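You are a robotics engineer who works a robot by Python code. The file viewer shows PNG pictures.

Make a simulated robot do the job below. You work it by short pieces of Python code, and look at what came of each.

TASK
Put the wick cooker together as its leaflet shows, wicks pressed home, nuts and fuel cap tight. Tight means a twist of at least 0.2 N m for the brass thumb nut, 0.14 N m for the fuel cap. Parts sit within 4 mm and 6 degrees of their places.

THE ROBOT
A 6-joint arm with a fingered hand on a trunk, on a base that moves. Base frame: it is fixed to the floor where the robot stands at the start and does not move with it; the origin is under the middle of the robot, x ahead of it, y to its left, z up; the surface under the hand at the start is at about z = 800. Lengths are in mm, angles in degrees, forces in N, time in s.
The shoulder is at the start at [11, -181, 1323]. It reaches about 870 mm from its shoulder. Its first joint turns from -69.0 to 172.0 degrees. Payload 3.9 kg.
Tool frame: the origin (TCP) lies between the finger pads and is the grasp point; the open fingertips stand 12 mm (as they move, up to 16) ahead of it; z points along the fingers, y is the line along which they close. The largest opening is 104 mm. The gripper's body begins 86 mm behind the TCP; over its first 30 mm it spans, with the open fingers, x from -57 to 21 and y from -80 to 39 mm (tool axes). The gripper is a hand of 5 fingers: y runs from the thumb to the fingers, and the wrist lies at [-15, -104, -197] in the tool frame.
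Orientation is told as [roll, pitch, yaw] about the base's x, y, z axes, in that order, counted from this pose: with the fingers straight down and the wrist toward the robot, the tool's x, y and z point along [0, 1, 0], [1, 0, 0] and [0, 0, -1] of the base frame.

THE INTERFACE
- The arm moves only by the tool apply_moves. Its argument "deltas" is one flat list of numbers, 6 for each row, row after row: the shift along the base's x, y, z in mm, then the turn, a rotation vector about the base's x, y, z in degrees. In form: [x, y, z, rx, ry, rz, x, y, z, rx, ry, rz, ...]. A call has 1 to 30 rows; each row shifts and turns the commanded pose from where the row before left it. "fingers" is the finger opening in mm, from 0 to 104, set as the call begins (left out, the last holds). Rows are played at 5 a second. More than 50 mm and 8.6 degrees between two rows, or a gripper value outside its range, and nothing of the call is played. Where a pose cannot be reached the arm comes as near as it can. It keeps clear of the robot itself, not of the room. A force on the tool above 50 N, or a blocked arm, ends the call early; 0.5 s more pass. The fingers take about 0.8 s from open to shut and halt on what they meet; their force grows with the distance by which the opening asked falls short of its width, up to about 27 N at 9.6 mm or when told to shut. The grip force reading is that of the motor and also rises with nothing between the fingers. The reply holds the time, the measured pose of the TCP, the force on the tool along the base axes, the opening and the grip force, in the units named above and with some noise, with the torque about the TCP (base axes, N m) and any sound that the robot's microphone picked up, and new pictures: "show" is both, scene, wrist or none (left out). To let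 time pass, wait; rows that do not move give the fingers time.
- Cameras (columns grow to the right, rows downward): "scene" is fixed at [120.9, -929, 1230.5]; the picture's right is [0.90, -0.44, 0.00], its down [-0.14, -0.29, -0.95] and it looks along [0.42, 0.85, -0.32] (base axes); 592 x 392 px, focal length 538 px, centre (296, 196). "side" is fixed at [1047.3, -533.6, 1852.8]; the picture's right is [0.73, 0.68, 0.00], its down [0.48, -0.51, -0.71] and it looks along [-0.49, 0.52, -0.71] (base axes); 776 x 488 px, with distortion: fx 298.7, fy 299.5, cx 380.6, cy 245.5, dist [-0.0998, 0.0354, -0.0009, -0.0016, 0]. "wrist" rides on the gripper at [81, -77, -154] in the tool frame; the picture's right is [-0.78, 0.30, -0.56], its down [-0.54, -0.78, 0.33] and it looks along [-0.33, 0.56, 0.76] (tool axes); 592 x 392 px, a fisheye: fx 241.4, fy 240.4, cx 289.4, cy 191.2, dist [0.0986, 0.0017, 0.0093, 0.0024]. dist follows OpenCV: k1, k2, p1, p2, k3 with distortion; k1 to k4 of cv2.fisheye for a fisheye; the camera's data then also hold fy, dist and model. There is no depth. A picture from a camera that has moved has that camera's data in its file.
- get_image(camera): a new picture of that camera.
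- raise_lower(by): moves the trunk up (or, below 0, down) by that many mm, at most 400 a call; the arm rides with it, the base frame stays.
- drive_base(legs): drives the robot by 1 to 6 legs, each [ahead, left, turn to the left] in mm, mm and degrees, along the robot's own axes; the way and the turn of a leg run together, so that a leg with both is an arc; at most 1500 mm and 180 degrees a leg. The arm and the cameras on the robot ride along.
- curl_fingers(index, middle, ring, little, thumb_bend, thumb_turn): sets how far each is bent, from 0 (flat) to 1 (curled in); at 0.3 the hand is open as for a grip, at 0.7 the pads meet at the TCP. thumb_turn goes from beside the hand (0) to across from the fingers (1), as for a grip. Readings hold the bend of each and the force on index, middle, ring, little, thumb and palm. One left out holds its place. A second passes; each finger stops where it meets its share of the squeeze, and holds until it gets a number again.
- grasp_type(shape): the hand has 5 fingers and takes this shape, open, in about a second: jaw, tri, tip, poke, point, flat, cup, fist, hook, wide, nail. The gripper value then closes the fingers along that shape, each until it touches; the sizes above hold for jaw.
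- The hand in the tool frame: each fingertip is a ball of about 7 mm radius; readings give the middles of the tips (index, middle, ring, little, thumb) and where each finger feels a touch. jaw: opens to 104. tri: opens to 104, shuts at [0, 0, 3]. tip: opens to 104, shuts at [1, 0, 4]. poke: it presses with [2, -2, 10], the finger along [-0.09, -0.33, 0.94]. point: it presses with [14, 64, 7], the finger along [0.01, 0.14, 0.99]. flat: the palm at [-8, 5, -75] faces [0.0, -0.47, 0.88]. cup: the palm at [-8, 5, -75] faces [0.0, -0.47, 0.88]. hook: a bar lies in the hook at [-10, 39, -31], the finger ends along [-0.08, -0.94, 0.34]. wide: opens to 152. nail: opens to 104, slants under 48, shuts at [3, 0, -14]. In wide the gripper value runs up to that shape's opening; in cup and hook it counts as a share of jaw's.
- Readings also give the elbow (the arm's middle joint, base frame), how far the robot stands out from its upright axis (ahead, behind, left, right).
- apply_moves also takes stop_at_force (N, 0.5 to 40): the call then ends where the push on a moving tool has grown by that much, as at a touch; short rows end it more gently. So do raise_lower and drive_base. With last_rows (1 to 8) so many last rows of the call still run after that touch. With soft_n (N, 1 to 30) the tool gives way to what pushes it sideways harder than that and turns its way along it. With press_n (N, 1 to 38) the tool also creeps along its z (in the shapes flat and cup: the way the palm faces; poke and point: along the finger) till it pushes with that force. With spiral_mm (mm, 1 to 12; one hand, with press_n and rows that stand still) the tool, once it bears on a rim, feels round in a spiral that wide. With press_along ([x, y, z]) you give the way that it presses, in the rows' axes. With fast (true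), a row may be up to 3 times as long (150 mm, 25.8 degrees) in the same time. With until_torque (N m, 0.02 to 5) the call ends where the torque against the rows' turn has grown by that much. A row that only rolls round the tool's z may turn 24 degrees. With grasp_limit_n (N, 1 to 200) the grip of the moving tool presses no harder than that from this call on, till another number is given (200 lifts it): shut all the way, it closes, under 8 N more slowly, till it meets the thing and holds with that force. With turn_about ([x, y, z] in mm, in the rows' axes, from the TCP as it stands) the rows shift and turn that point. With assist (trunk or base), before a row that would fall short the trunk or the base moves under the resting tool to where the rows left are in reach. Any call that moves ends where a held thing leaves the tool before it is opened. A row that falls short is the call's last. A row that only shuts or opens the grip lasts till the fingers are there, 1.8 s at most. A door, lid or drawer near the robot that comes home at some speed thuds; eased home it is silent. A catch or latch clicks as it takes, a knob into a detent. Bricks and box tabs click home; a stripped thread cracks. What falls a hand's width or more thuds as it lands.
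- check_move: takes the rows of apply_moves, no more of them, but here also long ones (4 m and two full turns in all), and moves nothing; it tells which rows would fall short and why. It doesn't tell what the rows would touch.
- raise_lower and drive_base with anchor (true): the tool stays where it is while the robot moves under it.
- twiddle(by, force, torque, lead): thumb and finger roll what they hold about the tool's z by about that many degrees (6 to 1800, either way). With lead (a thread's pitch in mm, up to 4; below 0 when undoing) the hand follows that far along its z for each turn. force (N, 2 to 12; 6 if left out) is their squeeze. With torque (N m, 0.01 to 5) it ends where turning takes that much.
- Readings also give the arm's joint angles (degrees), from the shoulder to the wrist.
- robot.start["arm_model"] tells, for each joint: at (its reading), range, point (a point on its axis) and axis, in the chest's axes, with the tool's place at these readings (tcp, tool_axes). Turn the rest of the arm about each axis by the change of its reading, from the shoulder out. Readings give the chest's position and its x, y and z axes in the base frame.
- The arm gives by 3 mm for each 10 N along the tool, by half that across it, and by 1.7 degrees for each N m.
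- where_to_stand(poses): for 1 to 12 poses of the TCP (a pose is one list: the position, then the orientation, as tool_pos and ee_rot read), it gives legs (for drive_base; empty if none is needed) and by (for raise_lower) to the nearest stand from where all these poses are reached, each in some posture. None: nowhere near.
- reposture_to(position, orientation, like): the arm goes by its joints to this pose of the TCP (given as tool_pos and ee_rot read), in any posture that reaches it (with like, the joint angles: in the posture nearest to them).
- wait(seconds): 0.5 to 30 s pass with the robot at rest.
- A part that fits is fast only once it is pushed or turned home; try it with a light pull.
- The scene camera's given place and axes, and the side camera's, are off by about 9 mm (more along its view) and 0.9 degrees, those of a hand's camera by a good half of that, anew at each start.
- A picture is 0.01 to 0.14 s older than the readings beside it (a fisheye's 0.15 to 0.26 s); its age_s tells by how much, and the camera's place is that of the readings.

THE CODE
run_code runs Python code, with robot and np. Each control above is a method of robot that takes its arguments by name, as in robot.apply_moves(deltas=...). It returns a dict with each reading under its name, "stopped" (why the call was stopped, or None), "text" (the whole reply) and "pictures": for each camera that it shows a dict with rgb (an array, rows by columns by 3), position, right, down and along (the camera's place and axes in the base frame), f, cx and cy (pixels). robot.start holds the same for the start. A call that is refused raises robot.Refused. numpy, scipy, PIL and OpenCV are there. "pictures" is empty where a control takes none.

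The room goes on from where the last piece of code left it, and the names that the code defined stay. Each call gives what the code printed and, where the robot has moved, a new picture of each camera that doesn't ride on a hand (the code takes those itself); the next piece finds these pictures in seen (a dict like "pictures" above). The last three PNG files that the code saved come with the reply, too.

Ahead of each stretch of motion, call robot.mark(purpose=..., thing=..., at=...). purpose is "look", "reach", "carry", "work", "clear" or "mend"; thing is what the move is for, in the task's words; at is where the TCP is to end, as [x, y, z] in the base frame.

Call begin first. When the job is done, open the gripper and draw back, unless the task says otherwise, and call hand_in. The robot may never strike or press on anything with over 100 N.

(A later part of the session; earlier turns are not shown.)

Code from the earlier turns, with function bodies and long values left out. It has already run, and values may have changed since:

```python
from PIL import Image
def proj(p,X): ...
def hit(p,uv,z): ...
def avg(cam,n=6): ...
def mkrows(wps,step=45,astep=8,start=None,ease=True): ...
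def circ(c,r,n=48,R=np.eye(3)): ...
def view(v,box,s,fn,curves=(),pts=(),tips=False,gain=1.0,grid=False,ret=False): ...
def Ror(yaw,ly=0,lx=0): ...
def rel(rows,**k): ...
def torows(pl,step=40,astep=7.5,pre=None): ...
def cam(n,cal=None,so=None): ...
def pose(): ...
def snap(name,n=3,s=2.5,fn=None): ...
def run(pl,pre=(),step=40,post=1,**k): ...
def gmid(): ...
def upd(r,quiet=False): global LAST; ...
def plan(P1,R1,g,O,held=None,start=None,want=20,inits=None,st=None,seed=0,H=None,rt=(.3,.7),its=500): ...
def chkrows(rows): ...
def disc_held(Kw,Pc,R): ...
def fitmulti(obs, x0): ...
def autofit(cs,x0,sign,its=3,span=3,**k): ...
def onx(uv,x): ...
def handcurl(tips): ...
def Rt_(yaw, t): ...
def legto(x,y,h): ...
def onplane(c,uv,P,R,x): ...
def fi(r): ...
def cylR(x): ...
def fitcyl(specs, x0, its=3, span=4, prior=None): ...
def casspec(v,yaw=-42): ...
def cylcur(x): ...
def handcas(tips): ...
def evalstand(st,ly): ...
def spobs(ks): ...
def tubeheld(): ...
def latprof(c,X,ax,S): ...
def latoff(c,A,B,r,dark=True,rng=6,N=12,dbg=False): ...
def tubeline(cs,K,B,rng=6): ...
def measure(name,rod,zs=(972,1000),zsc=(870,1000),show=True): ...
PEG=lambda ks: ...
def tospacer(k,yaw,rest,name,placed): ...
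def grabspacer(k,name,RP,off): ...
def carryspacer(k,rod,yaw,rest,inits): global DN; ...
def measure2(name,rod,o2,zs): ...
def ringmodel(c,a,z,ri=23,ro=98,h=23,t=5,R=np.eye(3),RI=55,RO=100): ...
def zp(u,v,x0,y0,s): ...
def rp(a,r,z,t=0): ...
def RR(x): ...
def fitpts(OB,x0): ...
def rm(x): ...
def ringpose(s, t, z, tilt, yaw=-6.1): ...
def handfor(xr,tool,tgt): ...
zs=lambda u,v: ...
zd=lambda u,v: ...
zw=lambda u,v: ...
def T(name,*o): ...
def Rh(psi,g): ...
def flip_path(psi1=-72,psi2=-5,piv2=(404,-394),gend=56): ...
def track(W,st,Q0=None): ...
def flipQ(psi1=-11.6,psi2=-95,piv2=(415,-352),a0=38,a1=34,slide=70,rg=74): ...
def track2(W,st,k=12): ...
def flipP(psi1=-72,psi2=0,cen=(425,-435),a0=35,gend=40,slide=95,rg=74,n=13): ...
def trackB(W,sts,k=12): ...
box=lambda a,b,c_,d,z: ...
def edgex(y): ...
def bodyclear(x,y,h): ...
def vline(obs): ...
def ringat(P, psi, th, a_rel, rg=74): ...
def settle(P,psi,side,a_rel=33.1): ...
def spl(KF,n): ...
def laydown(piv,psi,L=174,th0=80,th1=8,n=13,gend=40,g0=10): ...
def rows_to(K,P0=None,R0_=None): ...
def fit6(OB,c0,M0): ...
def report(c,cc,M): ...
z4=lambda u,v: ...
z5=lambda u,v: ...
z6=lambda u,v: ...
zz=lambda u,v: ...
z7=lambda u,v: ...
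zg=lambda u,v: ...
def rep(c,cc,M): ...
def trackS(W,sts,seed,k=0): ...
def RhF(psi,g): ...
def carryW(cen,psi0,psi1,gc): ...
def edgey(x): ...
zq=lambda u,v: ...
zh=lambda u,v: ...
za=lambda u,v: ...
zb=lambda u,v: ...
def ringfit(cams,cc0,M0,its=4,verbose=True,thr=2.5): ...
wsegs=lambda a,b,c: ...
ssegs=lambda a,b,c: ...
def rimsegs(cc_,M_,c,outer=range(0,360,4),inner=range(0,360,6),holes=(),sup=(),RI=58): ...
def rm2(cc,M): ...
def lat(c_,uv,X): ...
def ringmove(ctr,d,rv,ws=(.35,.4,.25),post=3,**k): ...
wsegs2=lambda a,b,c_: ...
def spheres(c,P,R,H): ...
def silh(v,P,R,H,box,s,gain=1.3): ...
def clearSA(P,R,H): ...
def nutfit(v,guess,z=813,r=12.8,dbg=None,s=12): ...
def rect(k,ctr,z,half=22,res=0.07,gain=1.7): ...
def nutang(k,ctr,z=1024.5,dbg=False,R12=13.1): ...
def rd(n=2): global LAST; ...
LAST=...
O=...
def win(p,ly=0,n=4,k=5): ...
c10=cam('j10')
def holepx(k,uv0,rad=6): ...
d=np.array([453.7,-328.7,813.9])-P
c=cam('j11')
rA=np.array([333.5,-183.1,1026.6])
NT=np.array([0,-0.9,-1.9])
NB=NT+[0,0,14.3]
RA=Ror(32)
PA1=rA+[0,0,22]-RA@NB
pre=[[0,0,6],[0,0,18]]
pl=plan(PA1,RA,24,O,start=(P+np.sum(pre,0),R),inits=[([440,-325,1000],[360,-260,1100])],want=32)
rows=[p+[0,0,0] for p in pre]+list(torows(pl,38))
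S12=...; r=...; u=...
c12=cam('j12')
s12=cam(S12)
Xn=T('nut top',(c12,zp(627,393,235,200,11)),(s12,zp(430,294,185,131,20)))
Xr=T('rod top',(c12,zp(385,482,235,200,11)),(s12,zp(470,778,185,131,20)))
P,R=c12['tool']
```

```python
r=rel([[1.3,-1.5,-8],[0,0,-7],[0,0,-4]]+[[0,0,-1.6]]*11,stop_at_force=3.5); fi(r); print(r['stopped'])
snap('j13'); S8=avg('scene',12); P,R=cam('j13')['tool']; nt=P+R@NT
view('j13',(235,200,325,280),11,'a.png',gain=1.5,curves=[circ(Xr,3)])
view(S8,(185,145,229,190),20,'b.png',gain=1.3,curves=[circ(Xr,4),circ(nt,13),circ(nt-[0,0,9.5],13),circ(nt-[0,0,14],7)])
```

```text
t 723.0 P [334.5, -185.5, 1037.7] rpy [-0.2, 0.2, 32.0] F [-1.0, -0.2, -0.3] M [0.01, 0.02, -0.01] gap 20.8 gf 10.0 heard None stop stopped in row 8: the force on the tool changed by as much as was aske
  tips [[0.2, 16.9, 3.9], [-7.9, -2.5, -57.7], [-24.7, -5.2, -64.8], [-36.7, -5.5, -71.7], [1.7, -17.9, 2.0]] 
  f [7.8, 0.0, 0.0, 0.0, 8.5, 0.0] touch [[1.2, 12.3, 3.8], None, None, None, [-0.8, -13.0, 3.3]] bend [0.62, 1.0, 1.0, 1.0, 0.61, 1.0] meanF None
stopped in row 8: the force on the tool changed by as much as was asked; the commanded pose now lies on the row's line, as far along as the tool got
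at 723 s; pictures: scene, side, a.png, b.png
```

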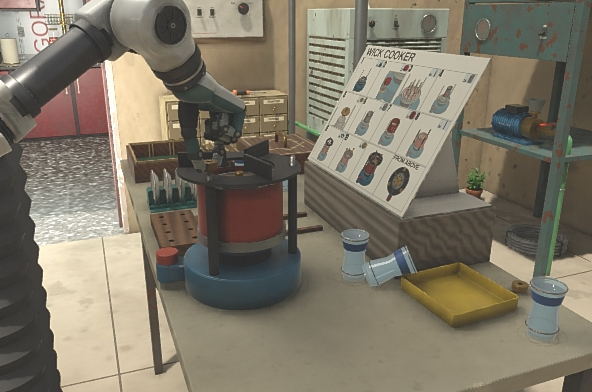

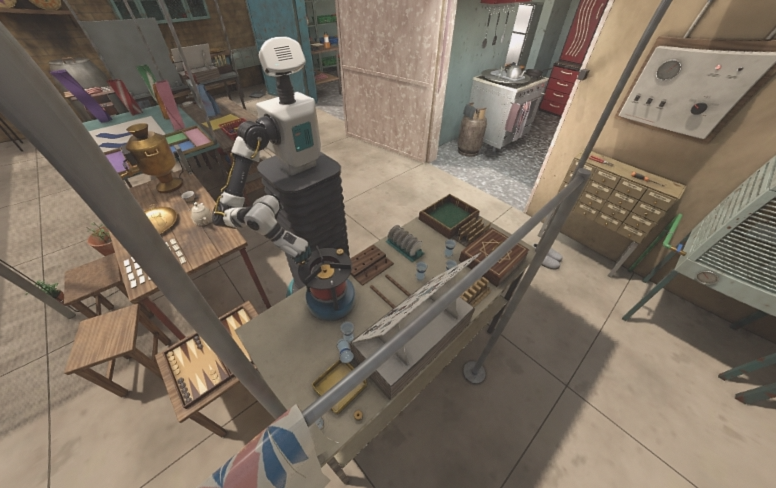

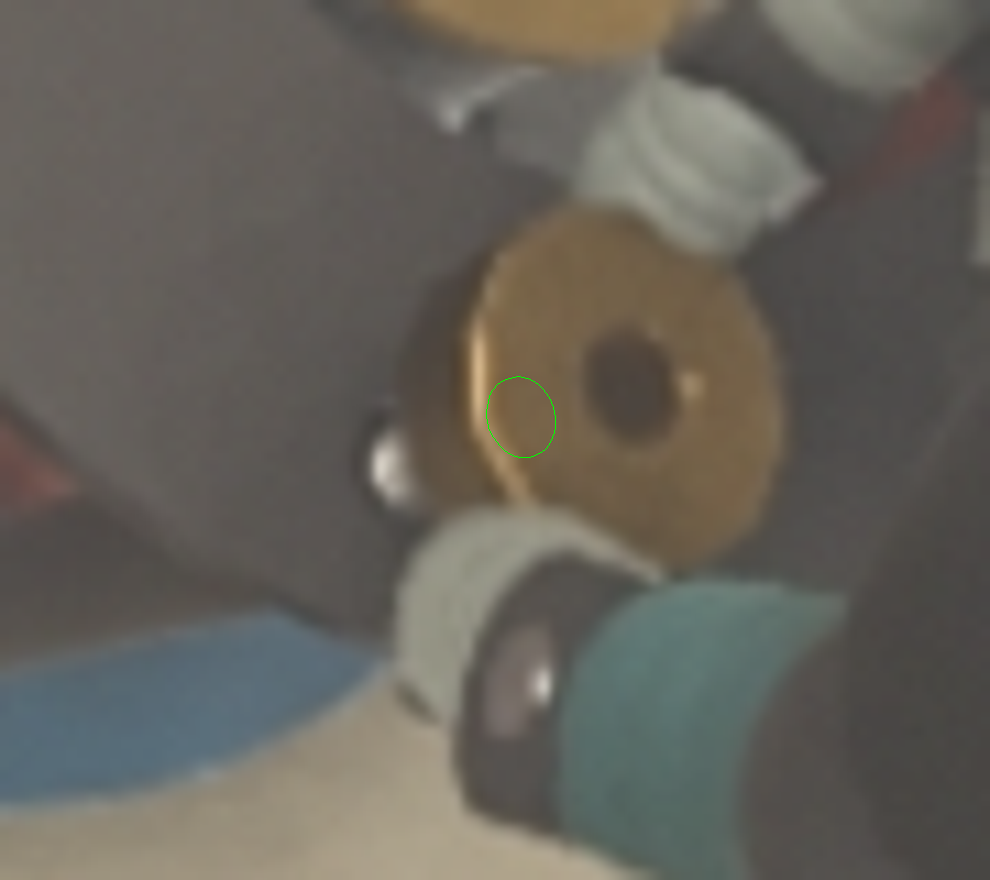

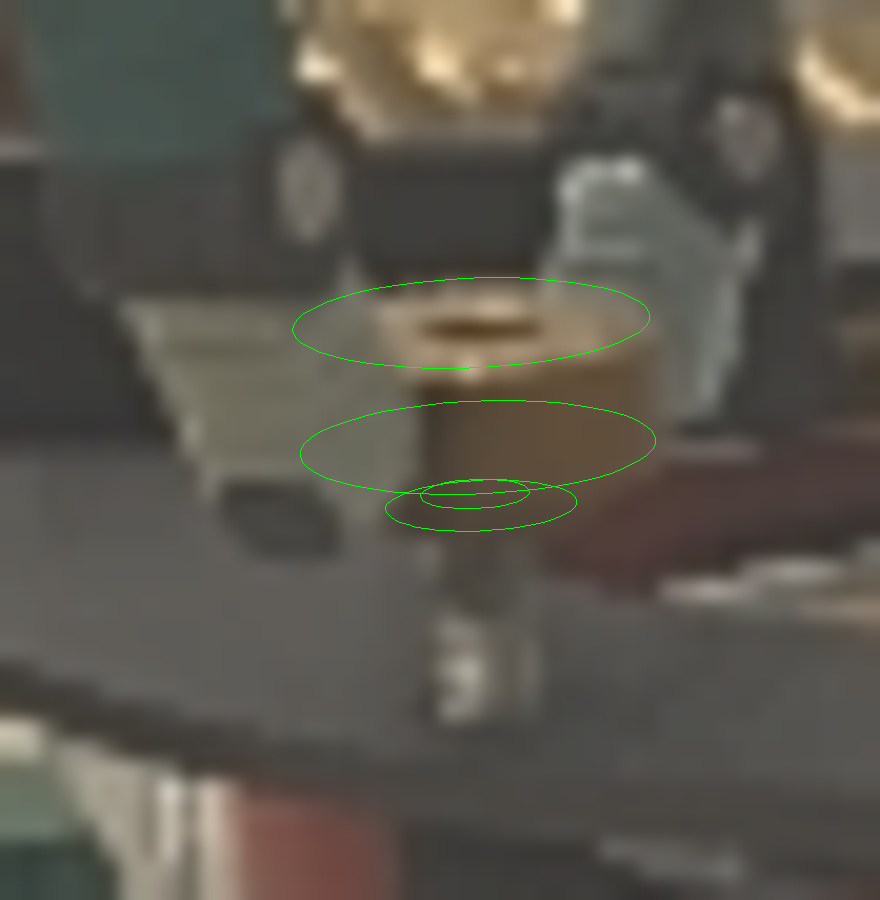

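```python
r=rel([[-0.3,-0.7,-0.5]]+[[0,0,-1.3]]*11,stop_at_force=4); fi(r); print(r['stopped'])
snap('j14'); P,R=cam('j14')['tool']; nt=P+R@NT
view('j14',(235,200,325,280),11,'a.png',gain=1.5,curves=[circ(Xr,3)])
```

```text
t 725.9 P [335.3, -186.9, 1027.3] rpy [-0.3, 0.1, 32.0] F [-0.3, 1.8, 1.6] M [0.01, -0.02, 0.02] gap 21.6 gf 10.0 heard None stop stopped in row 12: the force on the tool changed by as much as was ask
  tips [[0.3, 16.1, 4.1], [-7.9, -2.5, -57.7], [-24.7, -5.2, -64.8], [-36.7, -5.5, -71.7], [-0.2, -19.1, 3.6]] 
  f [9.1, 0.0, 0.0, 0.0, 8.8, 0.1] touch [[1.6, 12.0, 3.9], None, None, None, [-1.3, -12.6, 2.9]] bend [0.62, 1.0, 1.0, 1.0, 0.61, 1.0] meanF None
stopped in row 12: the force on the tool changed by as much as was asked; the commanded pose now lies on the row's line, as far along as the tool got
at 726 s; pictures: scene, side, a.png
```

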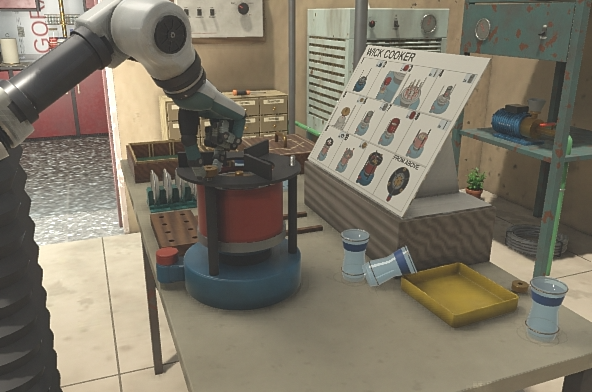

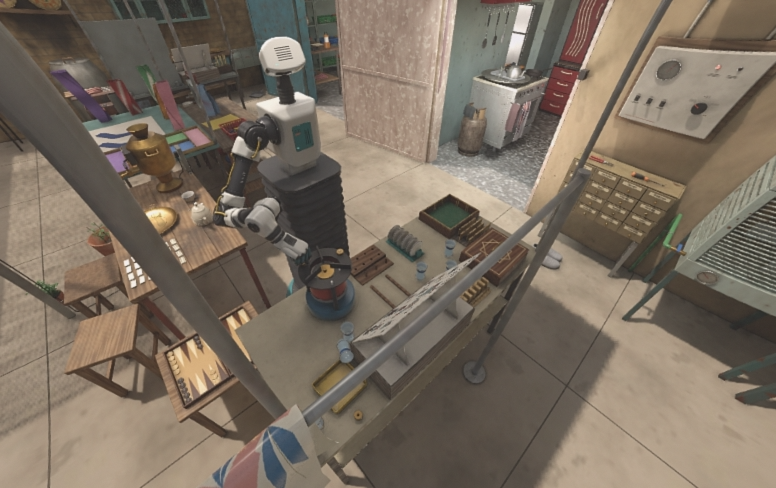

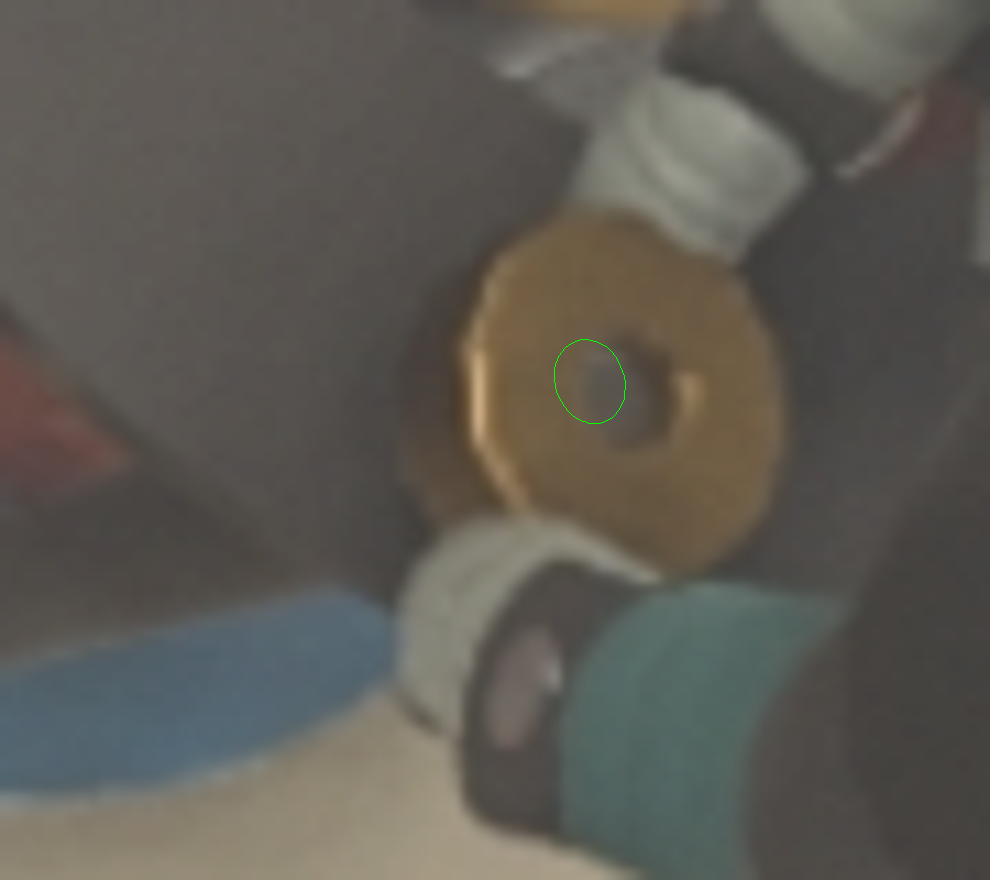

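```python
robot.mark(purpose='work',thing='brass thumb nut',at=[335,-186.5,1023])
r=rel([[0,0.3,0]],fingers=21,grasp_limit_n=200)
r=upd(robot.twiddle(by=720,force=8,torque=0.3,lead=1)); print(r['fingers rolled'],r['strokes']); fi(r)
snap('j15'); P,R=cam('j15')['tool']; print(P)
view('j15',(235,190,335,280),10,'a.png',gain=1.5,curves=[circ(Xr,3)],tips=True)
S8=avg('scene',12); view(S8,(185,145,229,190),20,'b.png',gain=1.3,curves=[circ(Xr,4)])
```

```text
t 726.6 P [335.7, -186.7, 1027.3] rpy [-0.3, 0.2, 32.0] F [-0.8, 0.0, 1.5] M [-0.03, 0.0, 0.02] gap 21.1 gf 0.1 heard None stop 
t 762.3 P [336.4, -185.7, 1025.9] rpy [-0.3, 0.2, 32.0] F [-0.1, 0.3, -0.5] M [-0.03, 0.0, 0.05] gap 27.5 gf 0.1 heard None stop 
718.0 17
  tips [[6.2, 19.2, 4.1], [-9.0, -3.1, -50.8], [-25.1, -6.5, -58.7], [-36.0, -7.5, -64.4], [-5.6, -23.1, 4.1]] 
  f [0.1, 0.0, 0.1, 0.0, 0.0, 0.0] touch None bend [0.6, 0.96, 0.97, 0.98, 0.61, 1.0] meanF [-0.42, -0.57, 0.9]
[ 336.8 -185.5 1025.3]
at 762 s; pictures: scene, side, a.png, b.png
```

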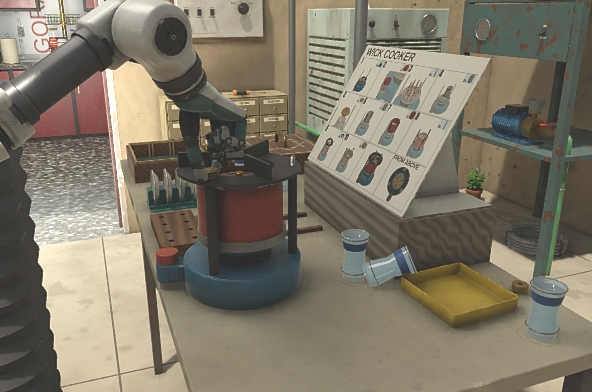

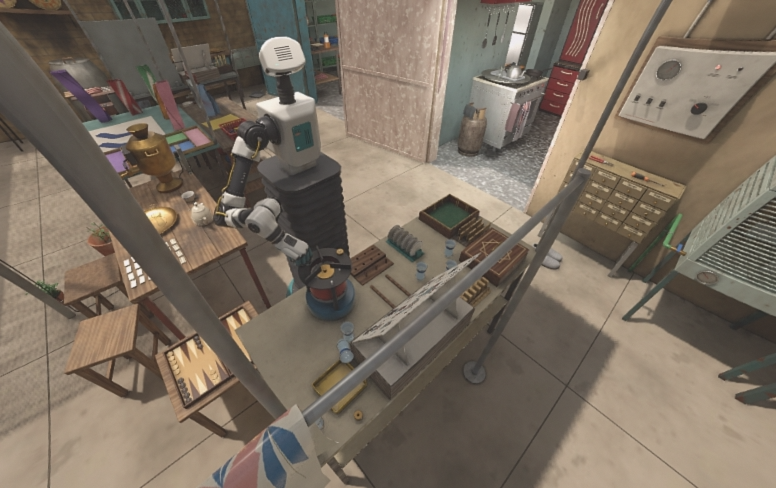

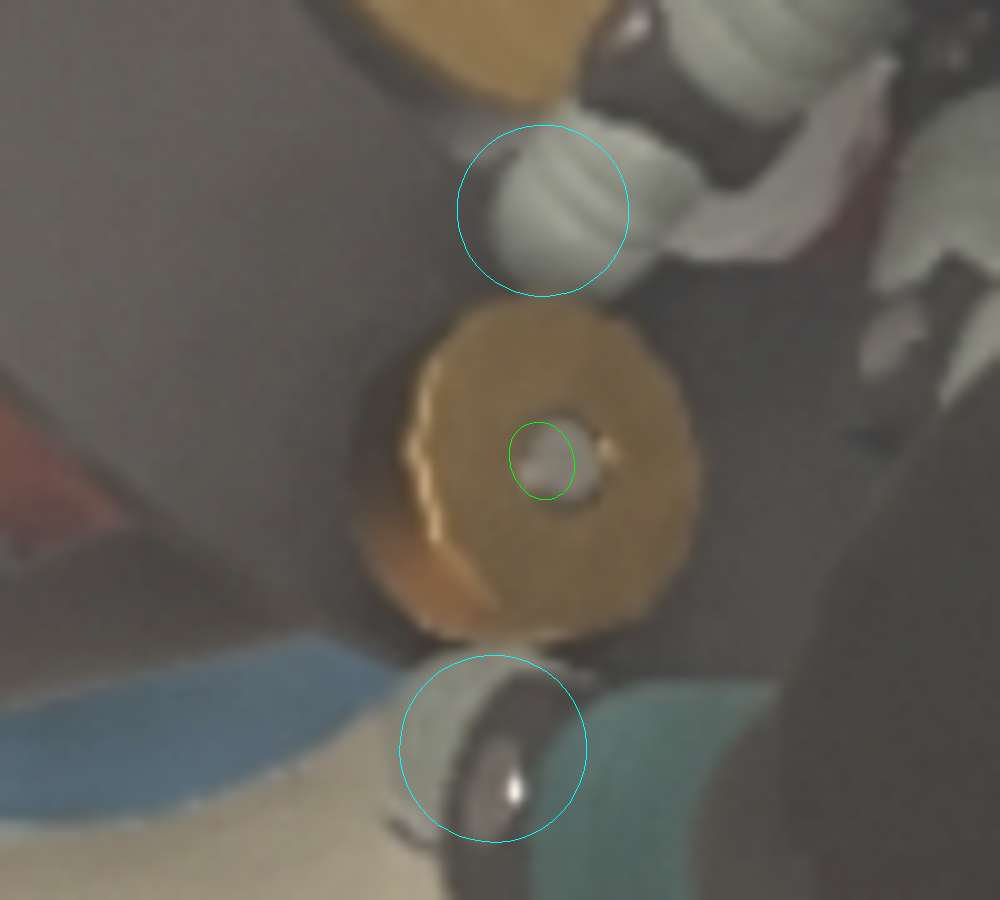

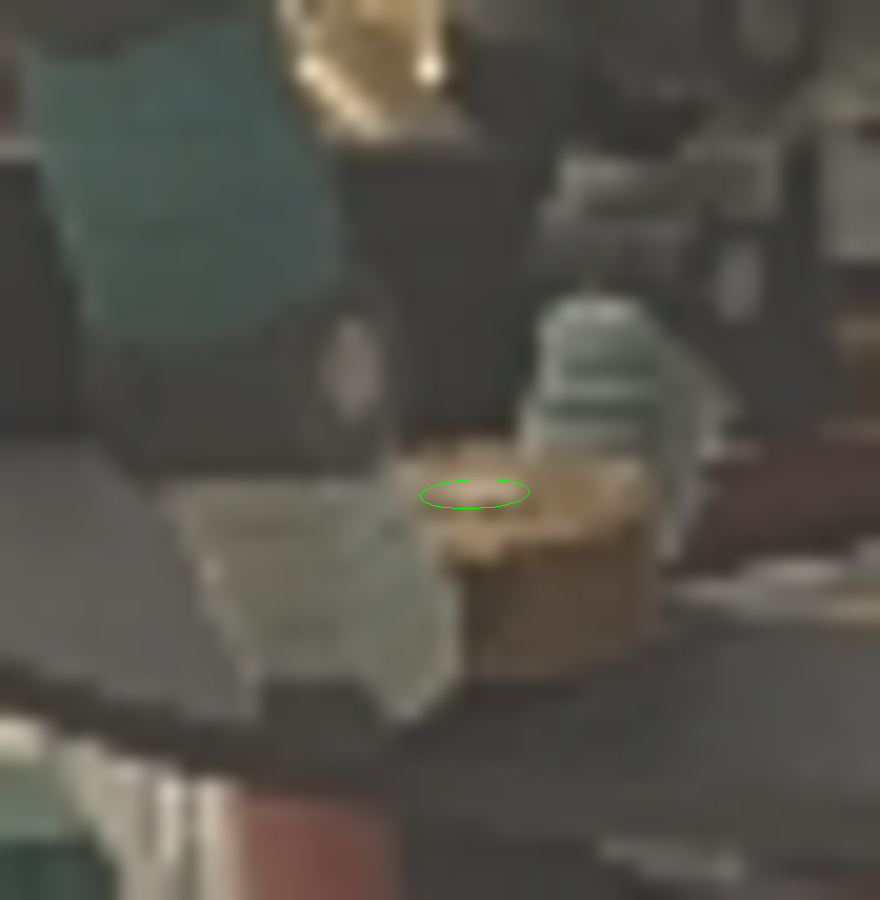

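```python
r=upd(robot.twiddle(by=1200,force=8,torque=0.3,lead=0.7)); print(r['fingers rolled'],r['strokes'],r['stopped']); fi(r)
snap('j16'); P,R=cam('j16')['tool']; print(P)
view('j16',(235,190,335,280),10,'a.png',gain=1.5,curves=[circ(Xr,3)],tips=True)
S8=avg('scene',12); view(S8,(185,145,229,190),20,'b.png',gain=1.3,curves=[circ(Xr,4)])
```

```text
t 826.9 P [310.0, -203.8, 1006.8] rpy [-2.0, -0.7, -85.5] F [-10.4, -7.0, 3.4] M [0.16, -0.02, 0.3] gap 33.6 gf 0.2 heard None stop it turns too hard, or the strokes slip, at about 0.24 N m
588.0 14 it turns too hard, or the strokes slip, at about 0.24 N m
  tips [[0.1, 24.6, 4.0], [-9.3, -3.1, -46.3], [-25.4, -6.1, -55.7], [-36.4, -7.9, -60.7], [-1.7, -26.2, 3.1]] 
  f [0.0, 0.1, 0.1, 0.0, 13.5, 0.0] touch [None, None, None, None, [3.2, -30.2, -2.4]] bend [0.56, 0.93, 0.95, 0.96, 0.57, 1.0] meanF [-5.88, -5.53, 2.13]
[ 310.8 -203.  1006.8]
at 827 s; pictures: scene, side, a.png, b.png
```

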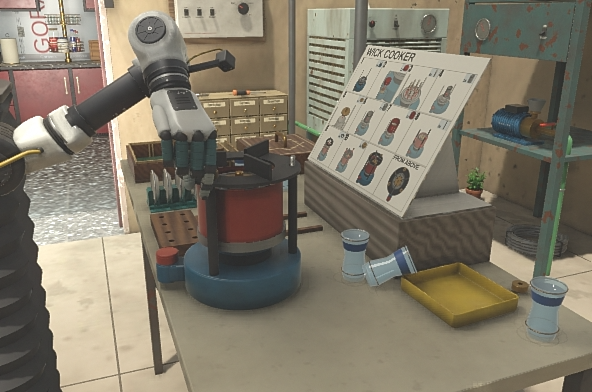

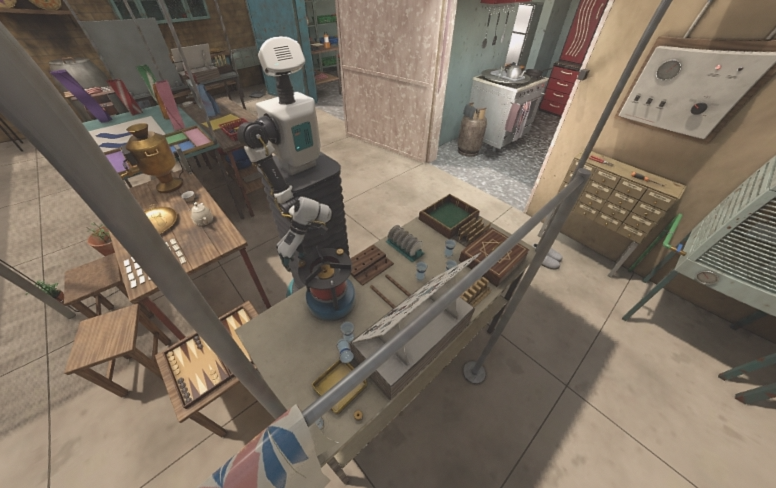

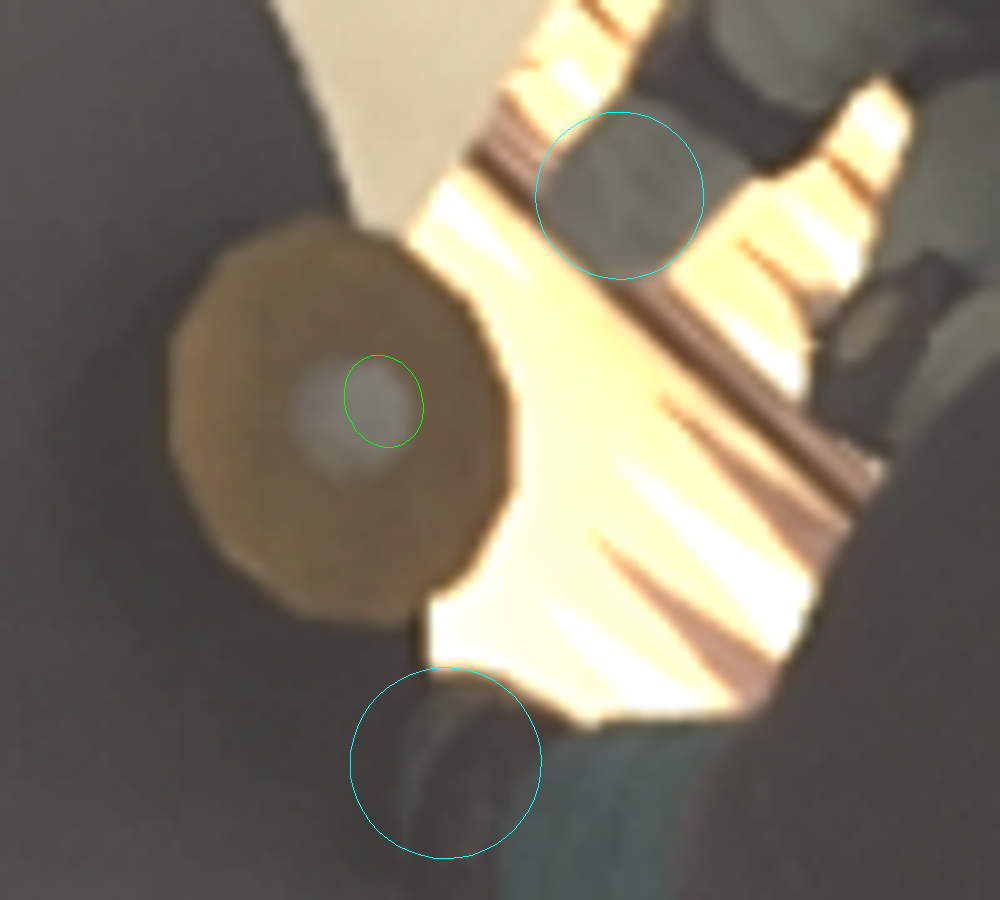

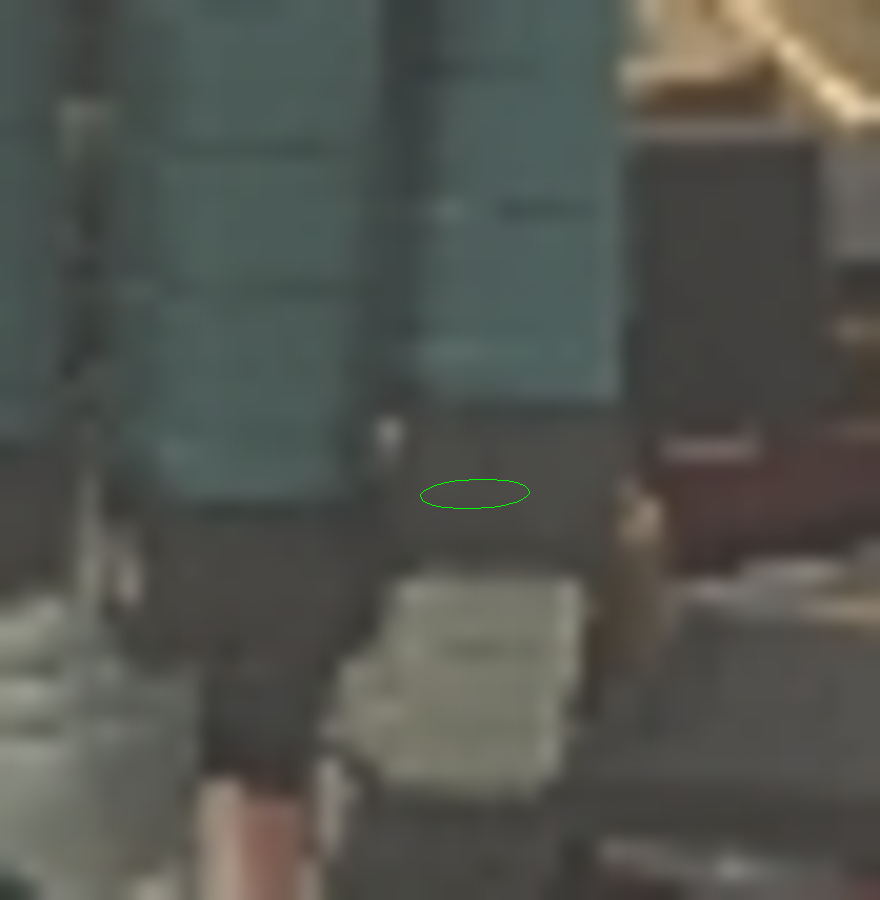

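```python
robot.mark(purpose='mend',thing='brass thumb nut',at=[302,-209,1008])
r=rel([[-1.6,-1.1,0.3]]*5); fi(r)
snap('j17',fn='a.png',s=2)
S13=avg('scene',12)
a=view(S13,(140,110,340,320),4,None,ret=True,gain=1.3); b=view(S12,(140,110,340,320),4,None,ret=True,gain=1.3)
Image.fromarray(np.hstack([np.array(b),np.array(a)])).save('b.png')
print(LAST['joint angles'])
```

```text
t 828.4 P [305.8, -207.7, 1007.4] rpy [-2.1, -0.8, -85.6] F [-5.3, -2.7, 1.4] M [0.04, -0.03, 0.14] gap 37.4 gf 0.1 heard None stop 
  tips [[0.1, 24.6, 4.0], [-9.3, -3.1, -46.3], [-25.4, -6.1, -55.7], [-36.4, -7.9, -60.7], [4.8, -27.4, 2.8]] 
  f [0.1, 0.1, 0.0, 0.1, 5.8, 0.1] touch [None, None, None, None, [9.9, -32.7, -3.0]] bend [0.56, 0.93, 0.95, 0.96, 0.55, 0.98] meanF None
[14.0, -6.0, 0.0, 107.8, -46.9, -109.7, 59.9]
at 828 s; pictures: scene, side, a.png, b.png
```

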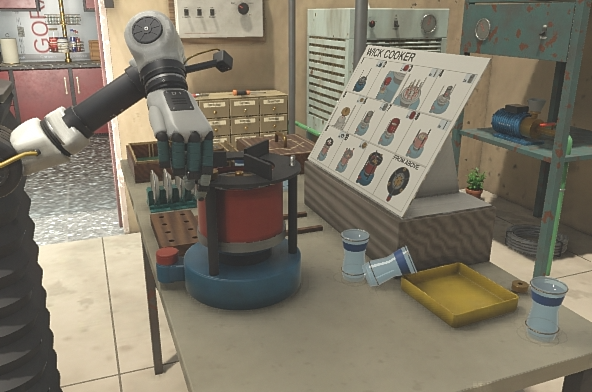

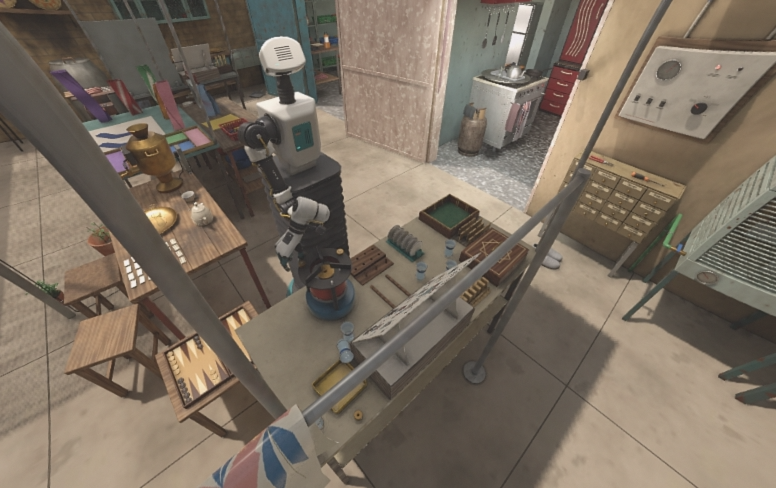

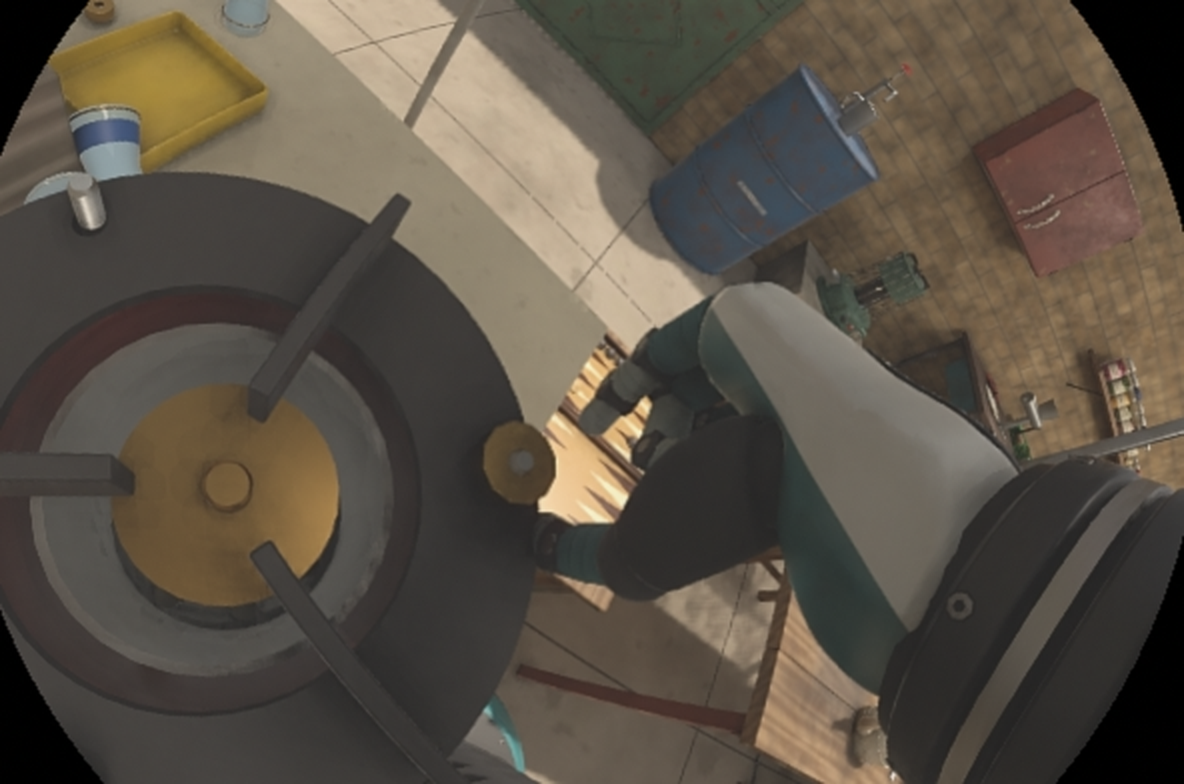

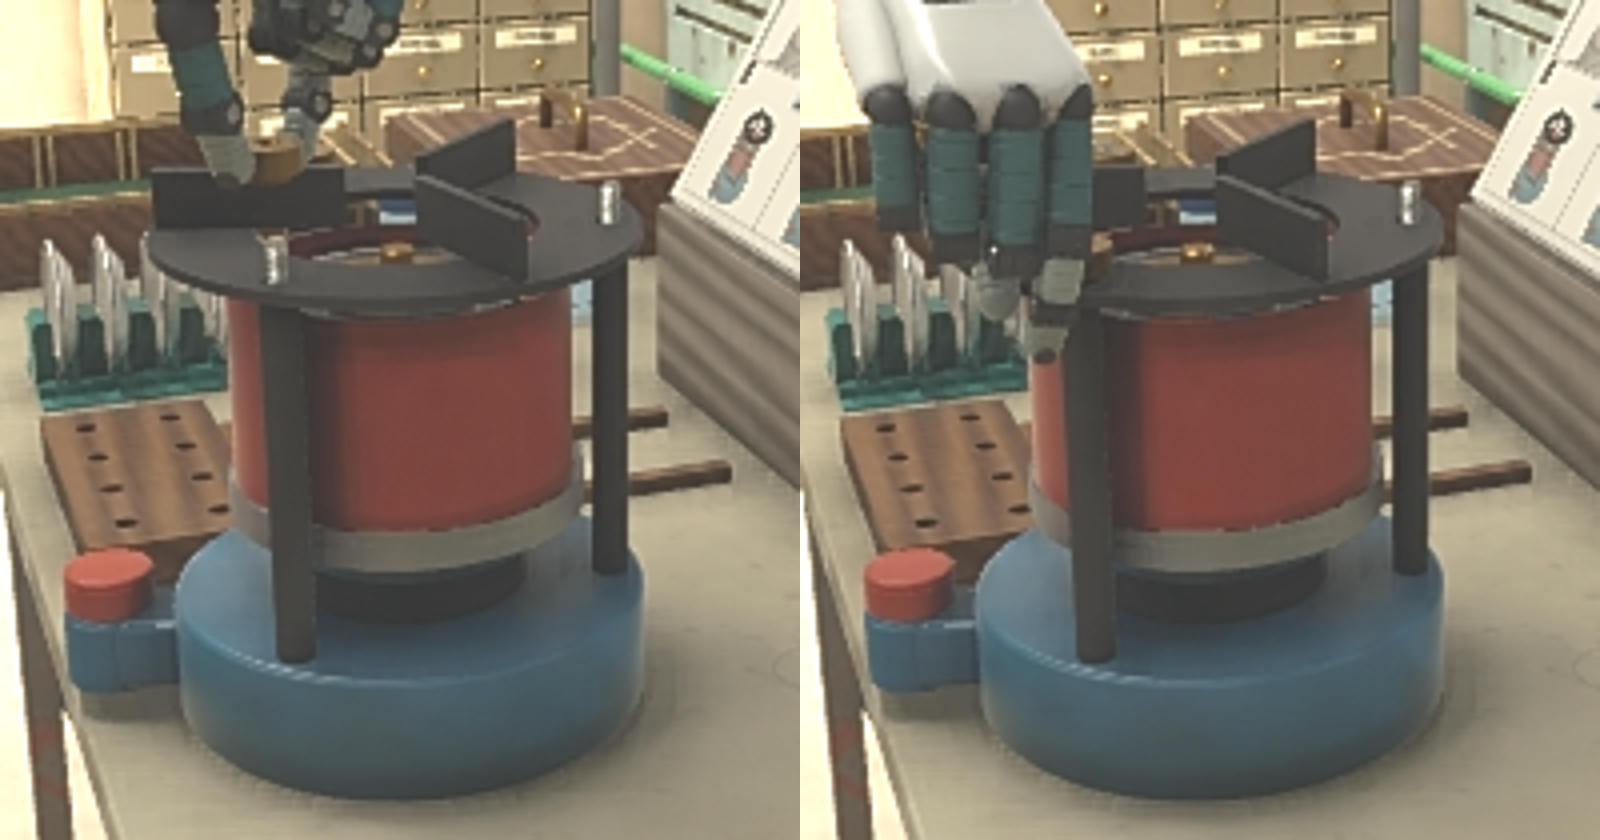

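```python
nA=np.array([334.6,-186.3])
for k in ('j16','j17'): nutang(k,nA)
rows=[[-1,-1.5,0,0,0,6],[-1,-1.5,0,0,0,8],[0,-1,4,0,0,8]]
print(chkrows(rows))
r=rel(rows); fi(r)
if max(r['finger forces'])<1:
    P,R=pose()
    wps=[(P+[0,0,34],Ror(-35)),(np.array([333,-188,1047]),Ror(10)),(np.array([335.2,-186,1040]),Ror(22))]
    rows=mkrows(wps,step=12,astep=8); print(chkrows(rows))
    r=rel(rows,fingers=38); fi(r)
    snap('j18'); nutang('j18',nA); print(cam('j18')['tool'][0])
    Image.fromarray(rect('j18',nA,1024.5,res=0.05,gain=1.7)).save('a.png')
```

```text
j16 vertex az 8.0 ctr [ 332.6 -187.7] apothem 12.93 n 51 cost 1.04 worst 1.26
j17 vertex az 8.0 ctr [ 331.8 -180. ] apothem 18.49 n 54 cost 0.78 worst 1.57
every row is in reach
t 829.4 P [304.9, -210.8, 1010.6] rpy [-1.8, -0.6, -63.7] F [0.0, -0.6, -0.6] M [-0.04, 0.0, 0.0] gap 34.4 gf 0.0 heard None stop 
  tips [[0.1, 24.6, 4.0], [-9.3, -3.1, -46.3], [-25.4, -6.1, -55.7], [-36.4, -7.9, -60.7], [1.3, -24.6, 2.7]] 
  f [0.0, 0.1, 0.0, 0.0, 0.0, 0.0] touch None bend [0.56, 0.93, 0.95, 0.96, 0.57, 1.0] meanF None
every row is in reach
t 833.1 P [334.7, -185.4, 1041.7] rpy [-0.4, -0.1, 21.6] F [-0.3, -0.2, -0.3] M [0.03, 0.02, 0.0] gap 36.7 gf 0.1 heard None stop 
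  tips [[0.9, 26.1, 3.6], [-9.3, -3.1, -46.3], [-25.4, -6.1, -55.7], [-36.4, -7.9, -60.7], [0.0, -26.8, 3.2]] 
  f [0.0, 0.0, 0.0, 0.0, 0.0, 0.0] touch None bend [0.55, 0.93, 0.95, 0.96, 0.56, 1.0] meanF None
j18 vertex az 12.0 ctr [ 334.4 -186.4] apothem 13.23 n 99 cost 0.62 worst 1.29
[ 335.1 -185.9 1041.2]
at 833 s; pictures: scene, side, a.png
```

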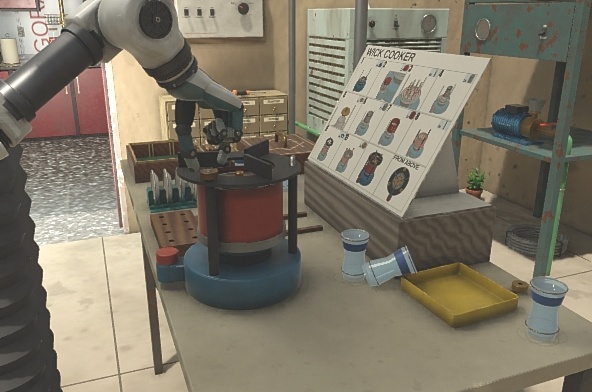

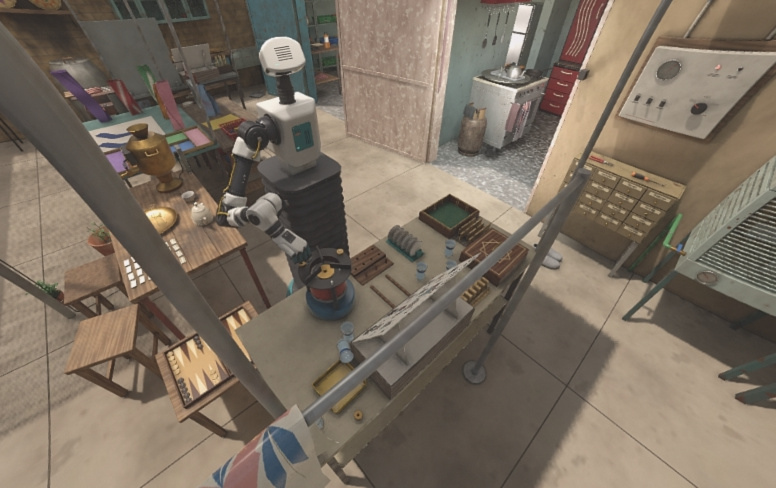

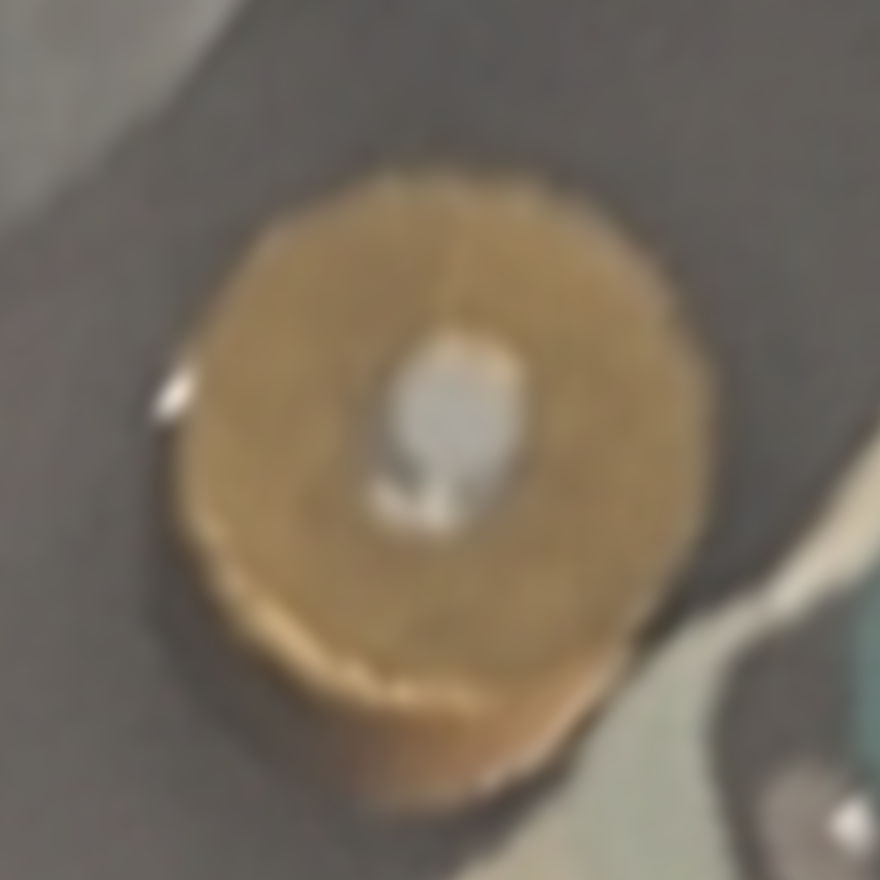

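```python
def tighten(tag,goal=0.25,nmax=10,step=4):
    q=LAST; F=np.array(q.get('mean force') or q['wrist_force']); hist=[]
    for i in range(nmax):
        sh=np.clip(F[:2]*0.25,-0.8,0.8)
        q=robot.apply_moves(deltas=[float(sh[0]),float(sh[1]),0,0,0,-step]); globals()['LAST']=q; m=q['moment'][2]; F=np.array(q['wrist_force'])
        print('step yaw',q['ee_rot'][2],'Mz',m,'F',F,'ff',q['finger forces'][0],q['finger forces'][4],'x',q['fingertips'][0][0],q['fingertips'][4][0],q['stopped'],q.get('heard'))
        if q['stopped'] or q.get('heard'): break
        if m>goal-0.04 or np.hypot(*F[:2])>3:
            m2,F=rd(1); m=(m+m2)/2
        hist.append(m)
        if m>=goal or np.hypot(*F[:2])>4.5 or abs(LAST['fingertips'][4][0])>3.5 or abs(LAST['fingertips'][0][0])>3.5: break
    snap(tag); return hist
robot.mark(purpose='mend',thing='brass thumb nut',at=[335,-185.5,1023])
r=rel([[0.1,0.2,-7,0,0,1],[0,0,-7,0,0,1],[0,0,-3],[0,0,-1.2],[0,0,0]],fingers=33,stop_at_force=4); fi(r)
snap('j19'); print(cam('j19')['tool'][0]); nutang('j19',nA)
view('j19',(235,190,335,280),10,'a.png',gain=1.5,tips=True)
```

```text
t 834.4 P [336.7, -186.2, 1022.1] rpy [-0.2, -0.1, 23.8] F [-0.1, -0.5, -0.9] M [-0.02, 0.02, 0.0] gap 32.9 gf 0.1 heard None stop 
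  tips [[1.6, 22.5, 4.3], [-9.3, -3.1, -46.3], [-24.9, -7.2, -54.8], [-36.4, -7.9, -60.7], [-0.3, -24.4, 3.2]] 
  f [0.0, 0.1, 0.0, 0.0, 0.0, 0.1] touch None bend [0.57, 0.93, 0.95, 0.96, 0.57, 1.0] meanF None
[ 335.7 -186.3 1021.8]
j19 vertex az 15.0 ctr [ 333.4 -186.9] apothem 12.81 n 99 cost 1.04 worst 1.44
at 834 s; pictures: scene, side, a.png
```

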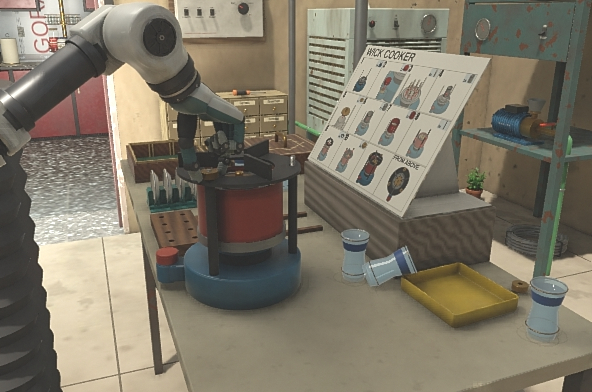

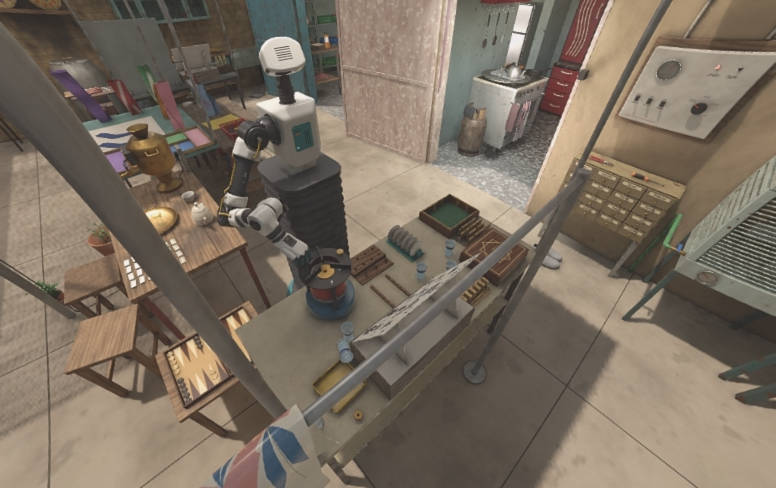

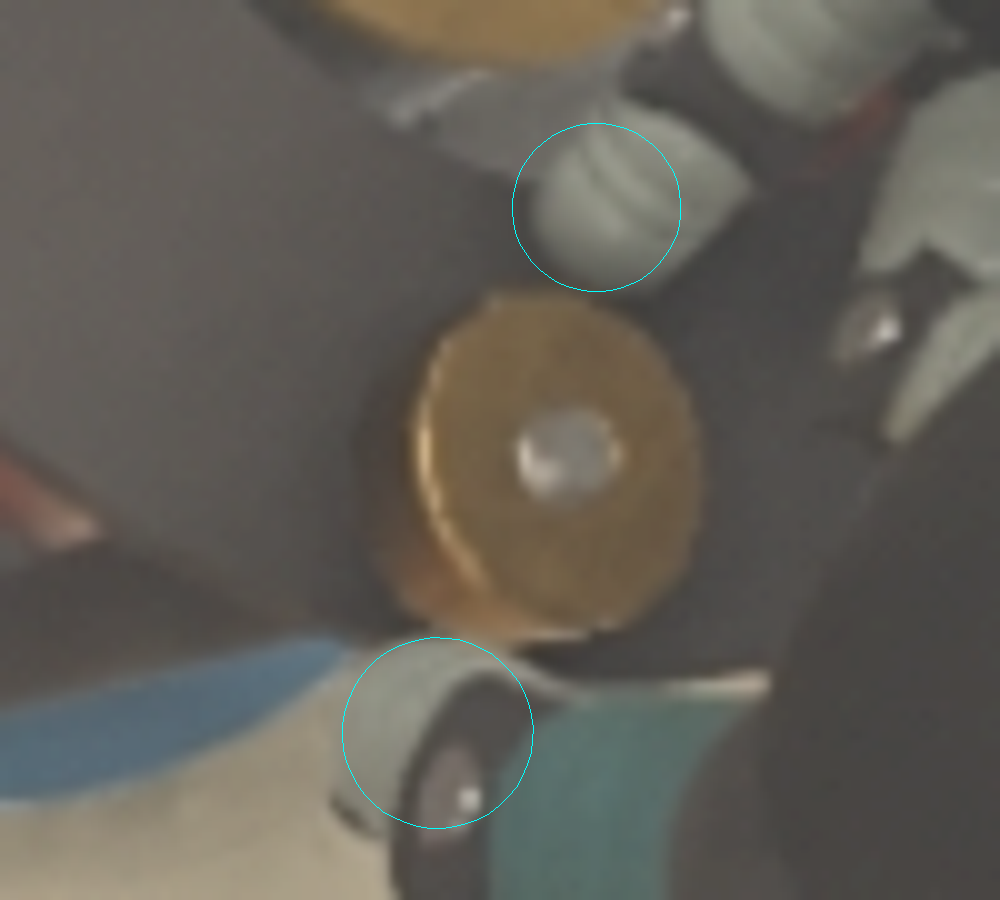

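```python
r=rel([[-1.3,0.3,0.7],[0,0,0],[0,0,0],[0,0,0]],fingers=13.5); m,F=rd(1)
snap('j20')
if np.hypot(*F[:2])<4.5:
    h=tighten('j21',nmax=7); print(h)
    Image.fromarray(np.hstack([np.clip((rect(k,nA,1024.5,half=17,res=0.05,gain=1).astype(float)-40)*2.2,0,255).astype(np.uint8) for k in('j20','j21')])).save('a.png')
```

```text
t 835.7 P [335.5, -184.0, 1023.1] rpy [-0.1, -0.1, 23.9] F [-0.5, 1.6, 0.1] M [-0.01, 0.01, 0.0] gap 22.1 gf 10.9 heard None stop 
 yaw 23.9 P [335.5, -184.1, 1023.1] Mz [0.03] Ftool [1.7 0.4 0.1] ff 11.2 10.4 tips [-0.3, 16.9, 3.9] [0.3, -19.1, 3.2] touch [-0.8, 13.2, 3.7] [-1.7, -13.5, 2.3] 
step yaw 19.9 Mz 0.09 F [-3.3  6.8 -0.8] ff 24.3 21.8 x 2.5 -1.2 None None
 yaw 20.0 P [332.9, -180.8, 1022.8] Mz [0.16] Ftool [ 8.5 -0.2 -0.2] ff 19.1 14.1 tips [1.5, 14.4, 3.4] [0.9, -15.5, 1.9] touch [0.7, 11.3, 3.2] [-1.0, -11.1, 2.1] 
[np.float64(0.125)]
at 837 s; pictures: scene, side, a.png
```

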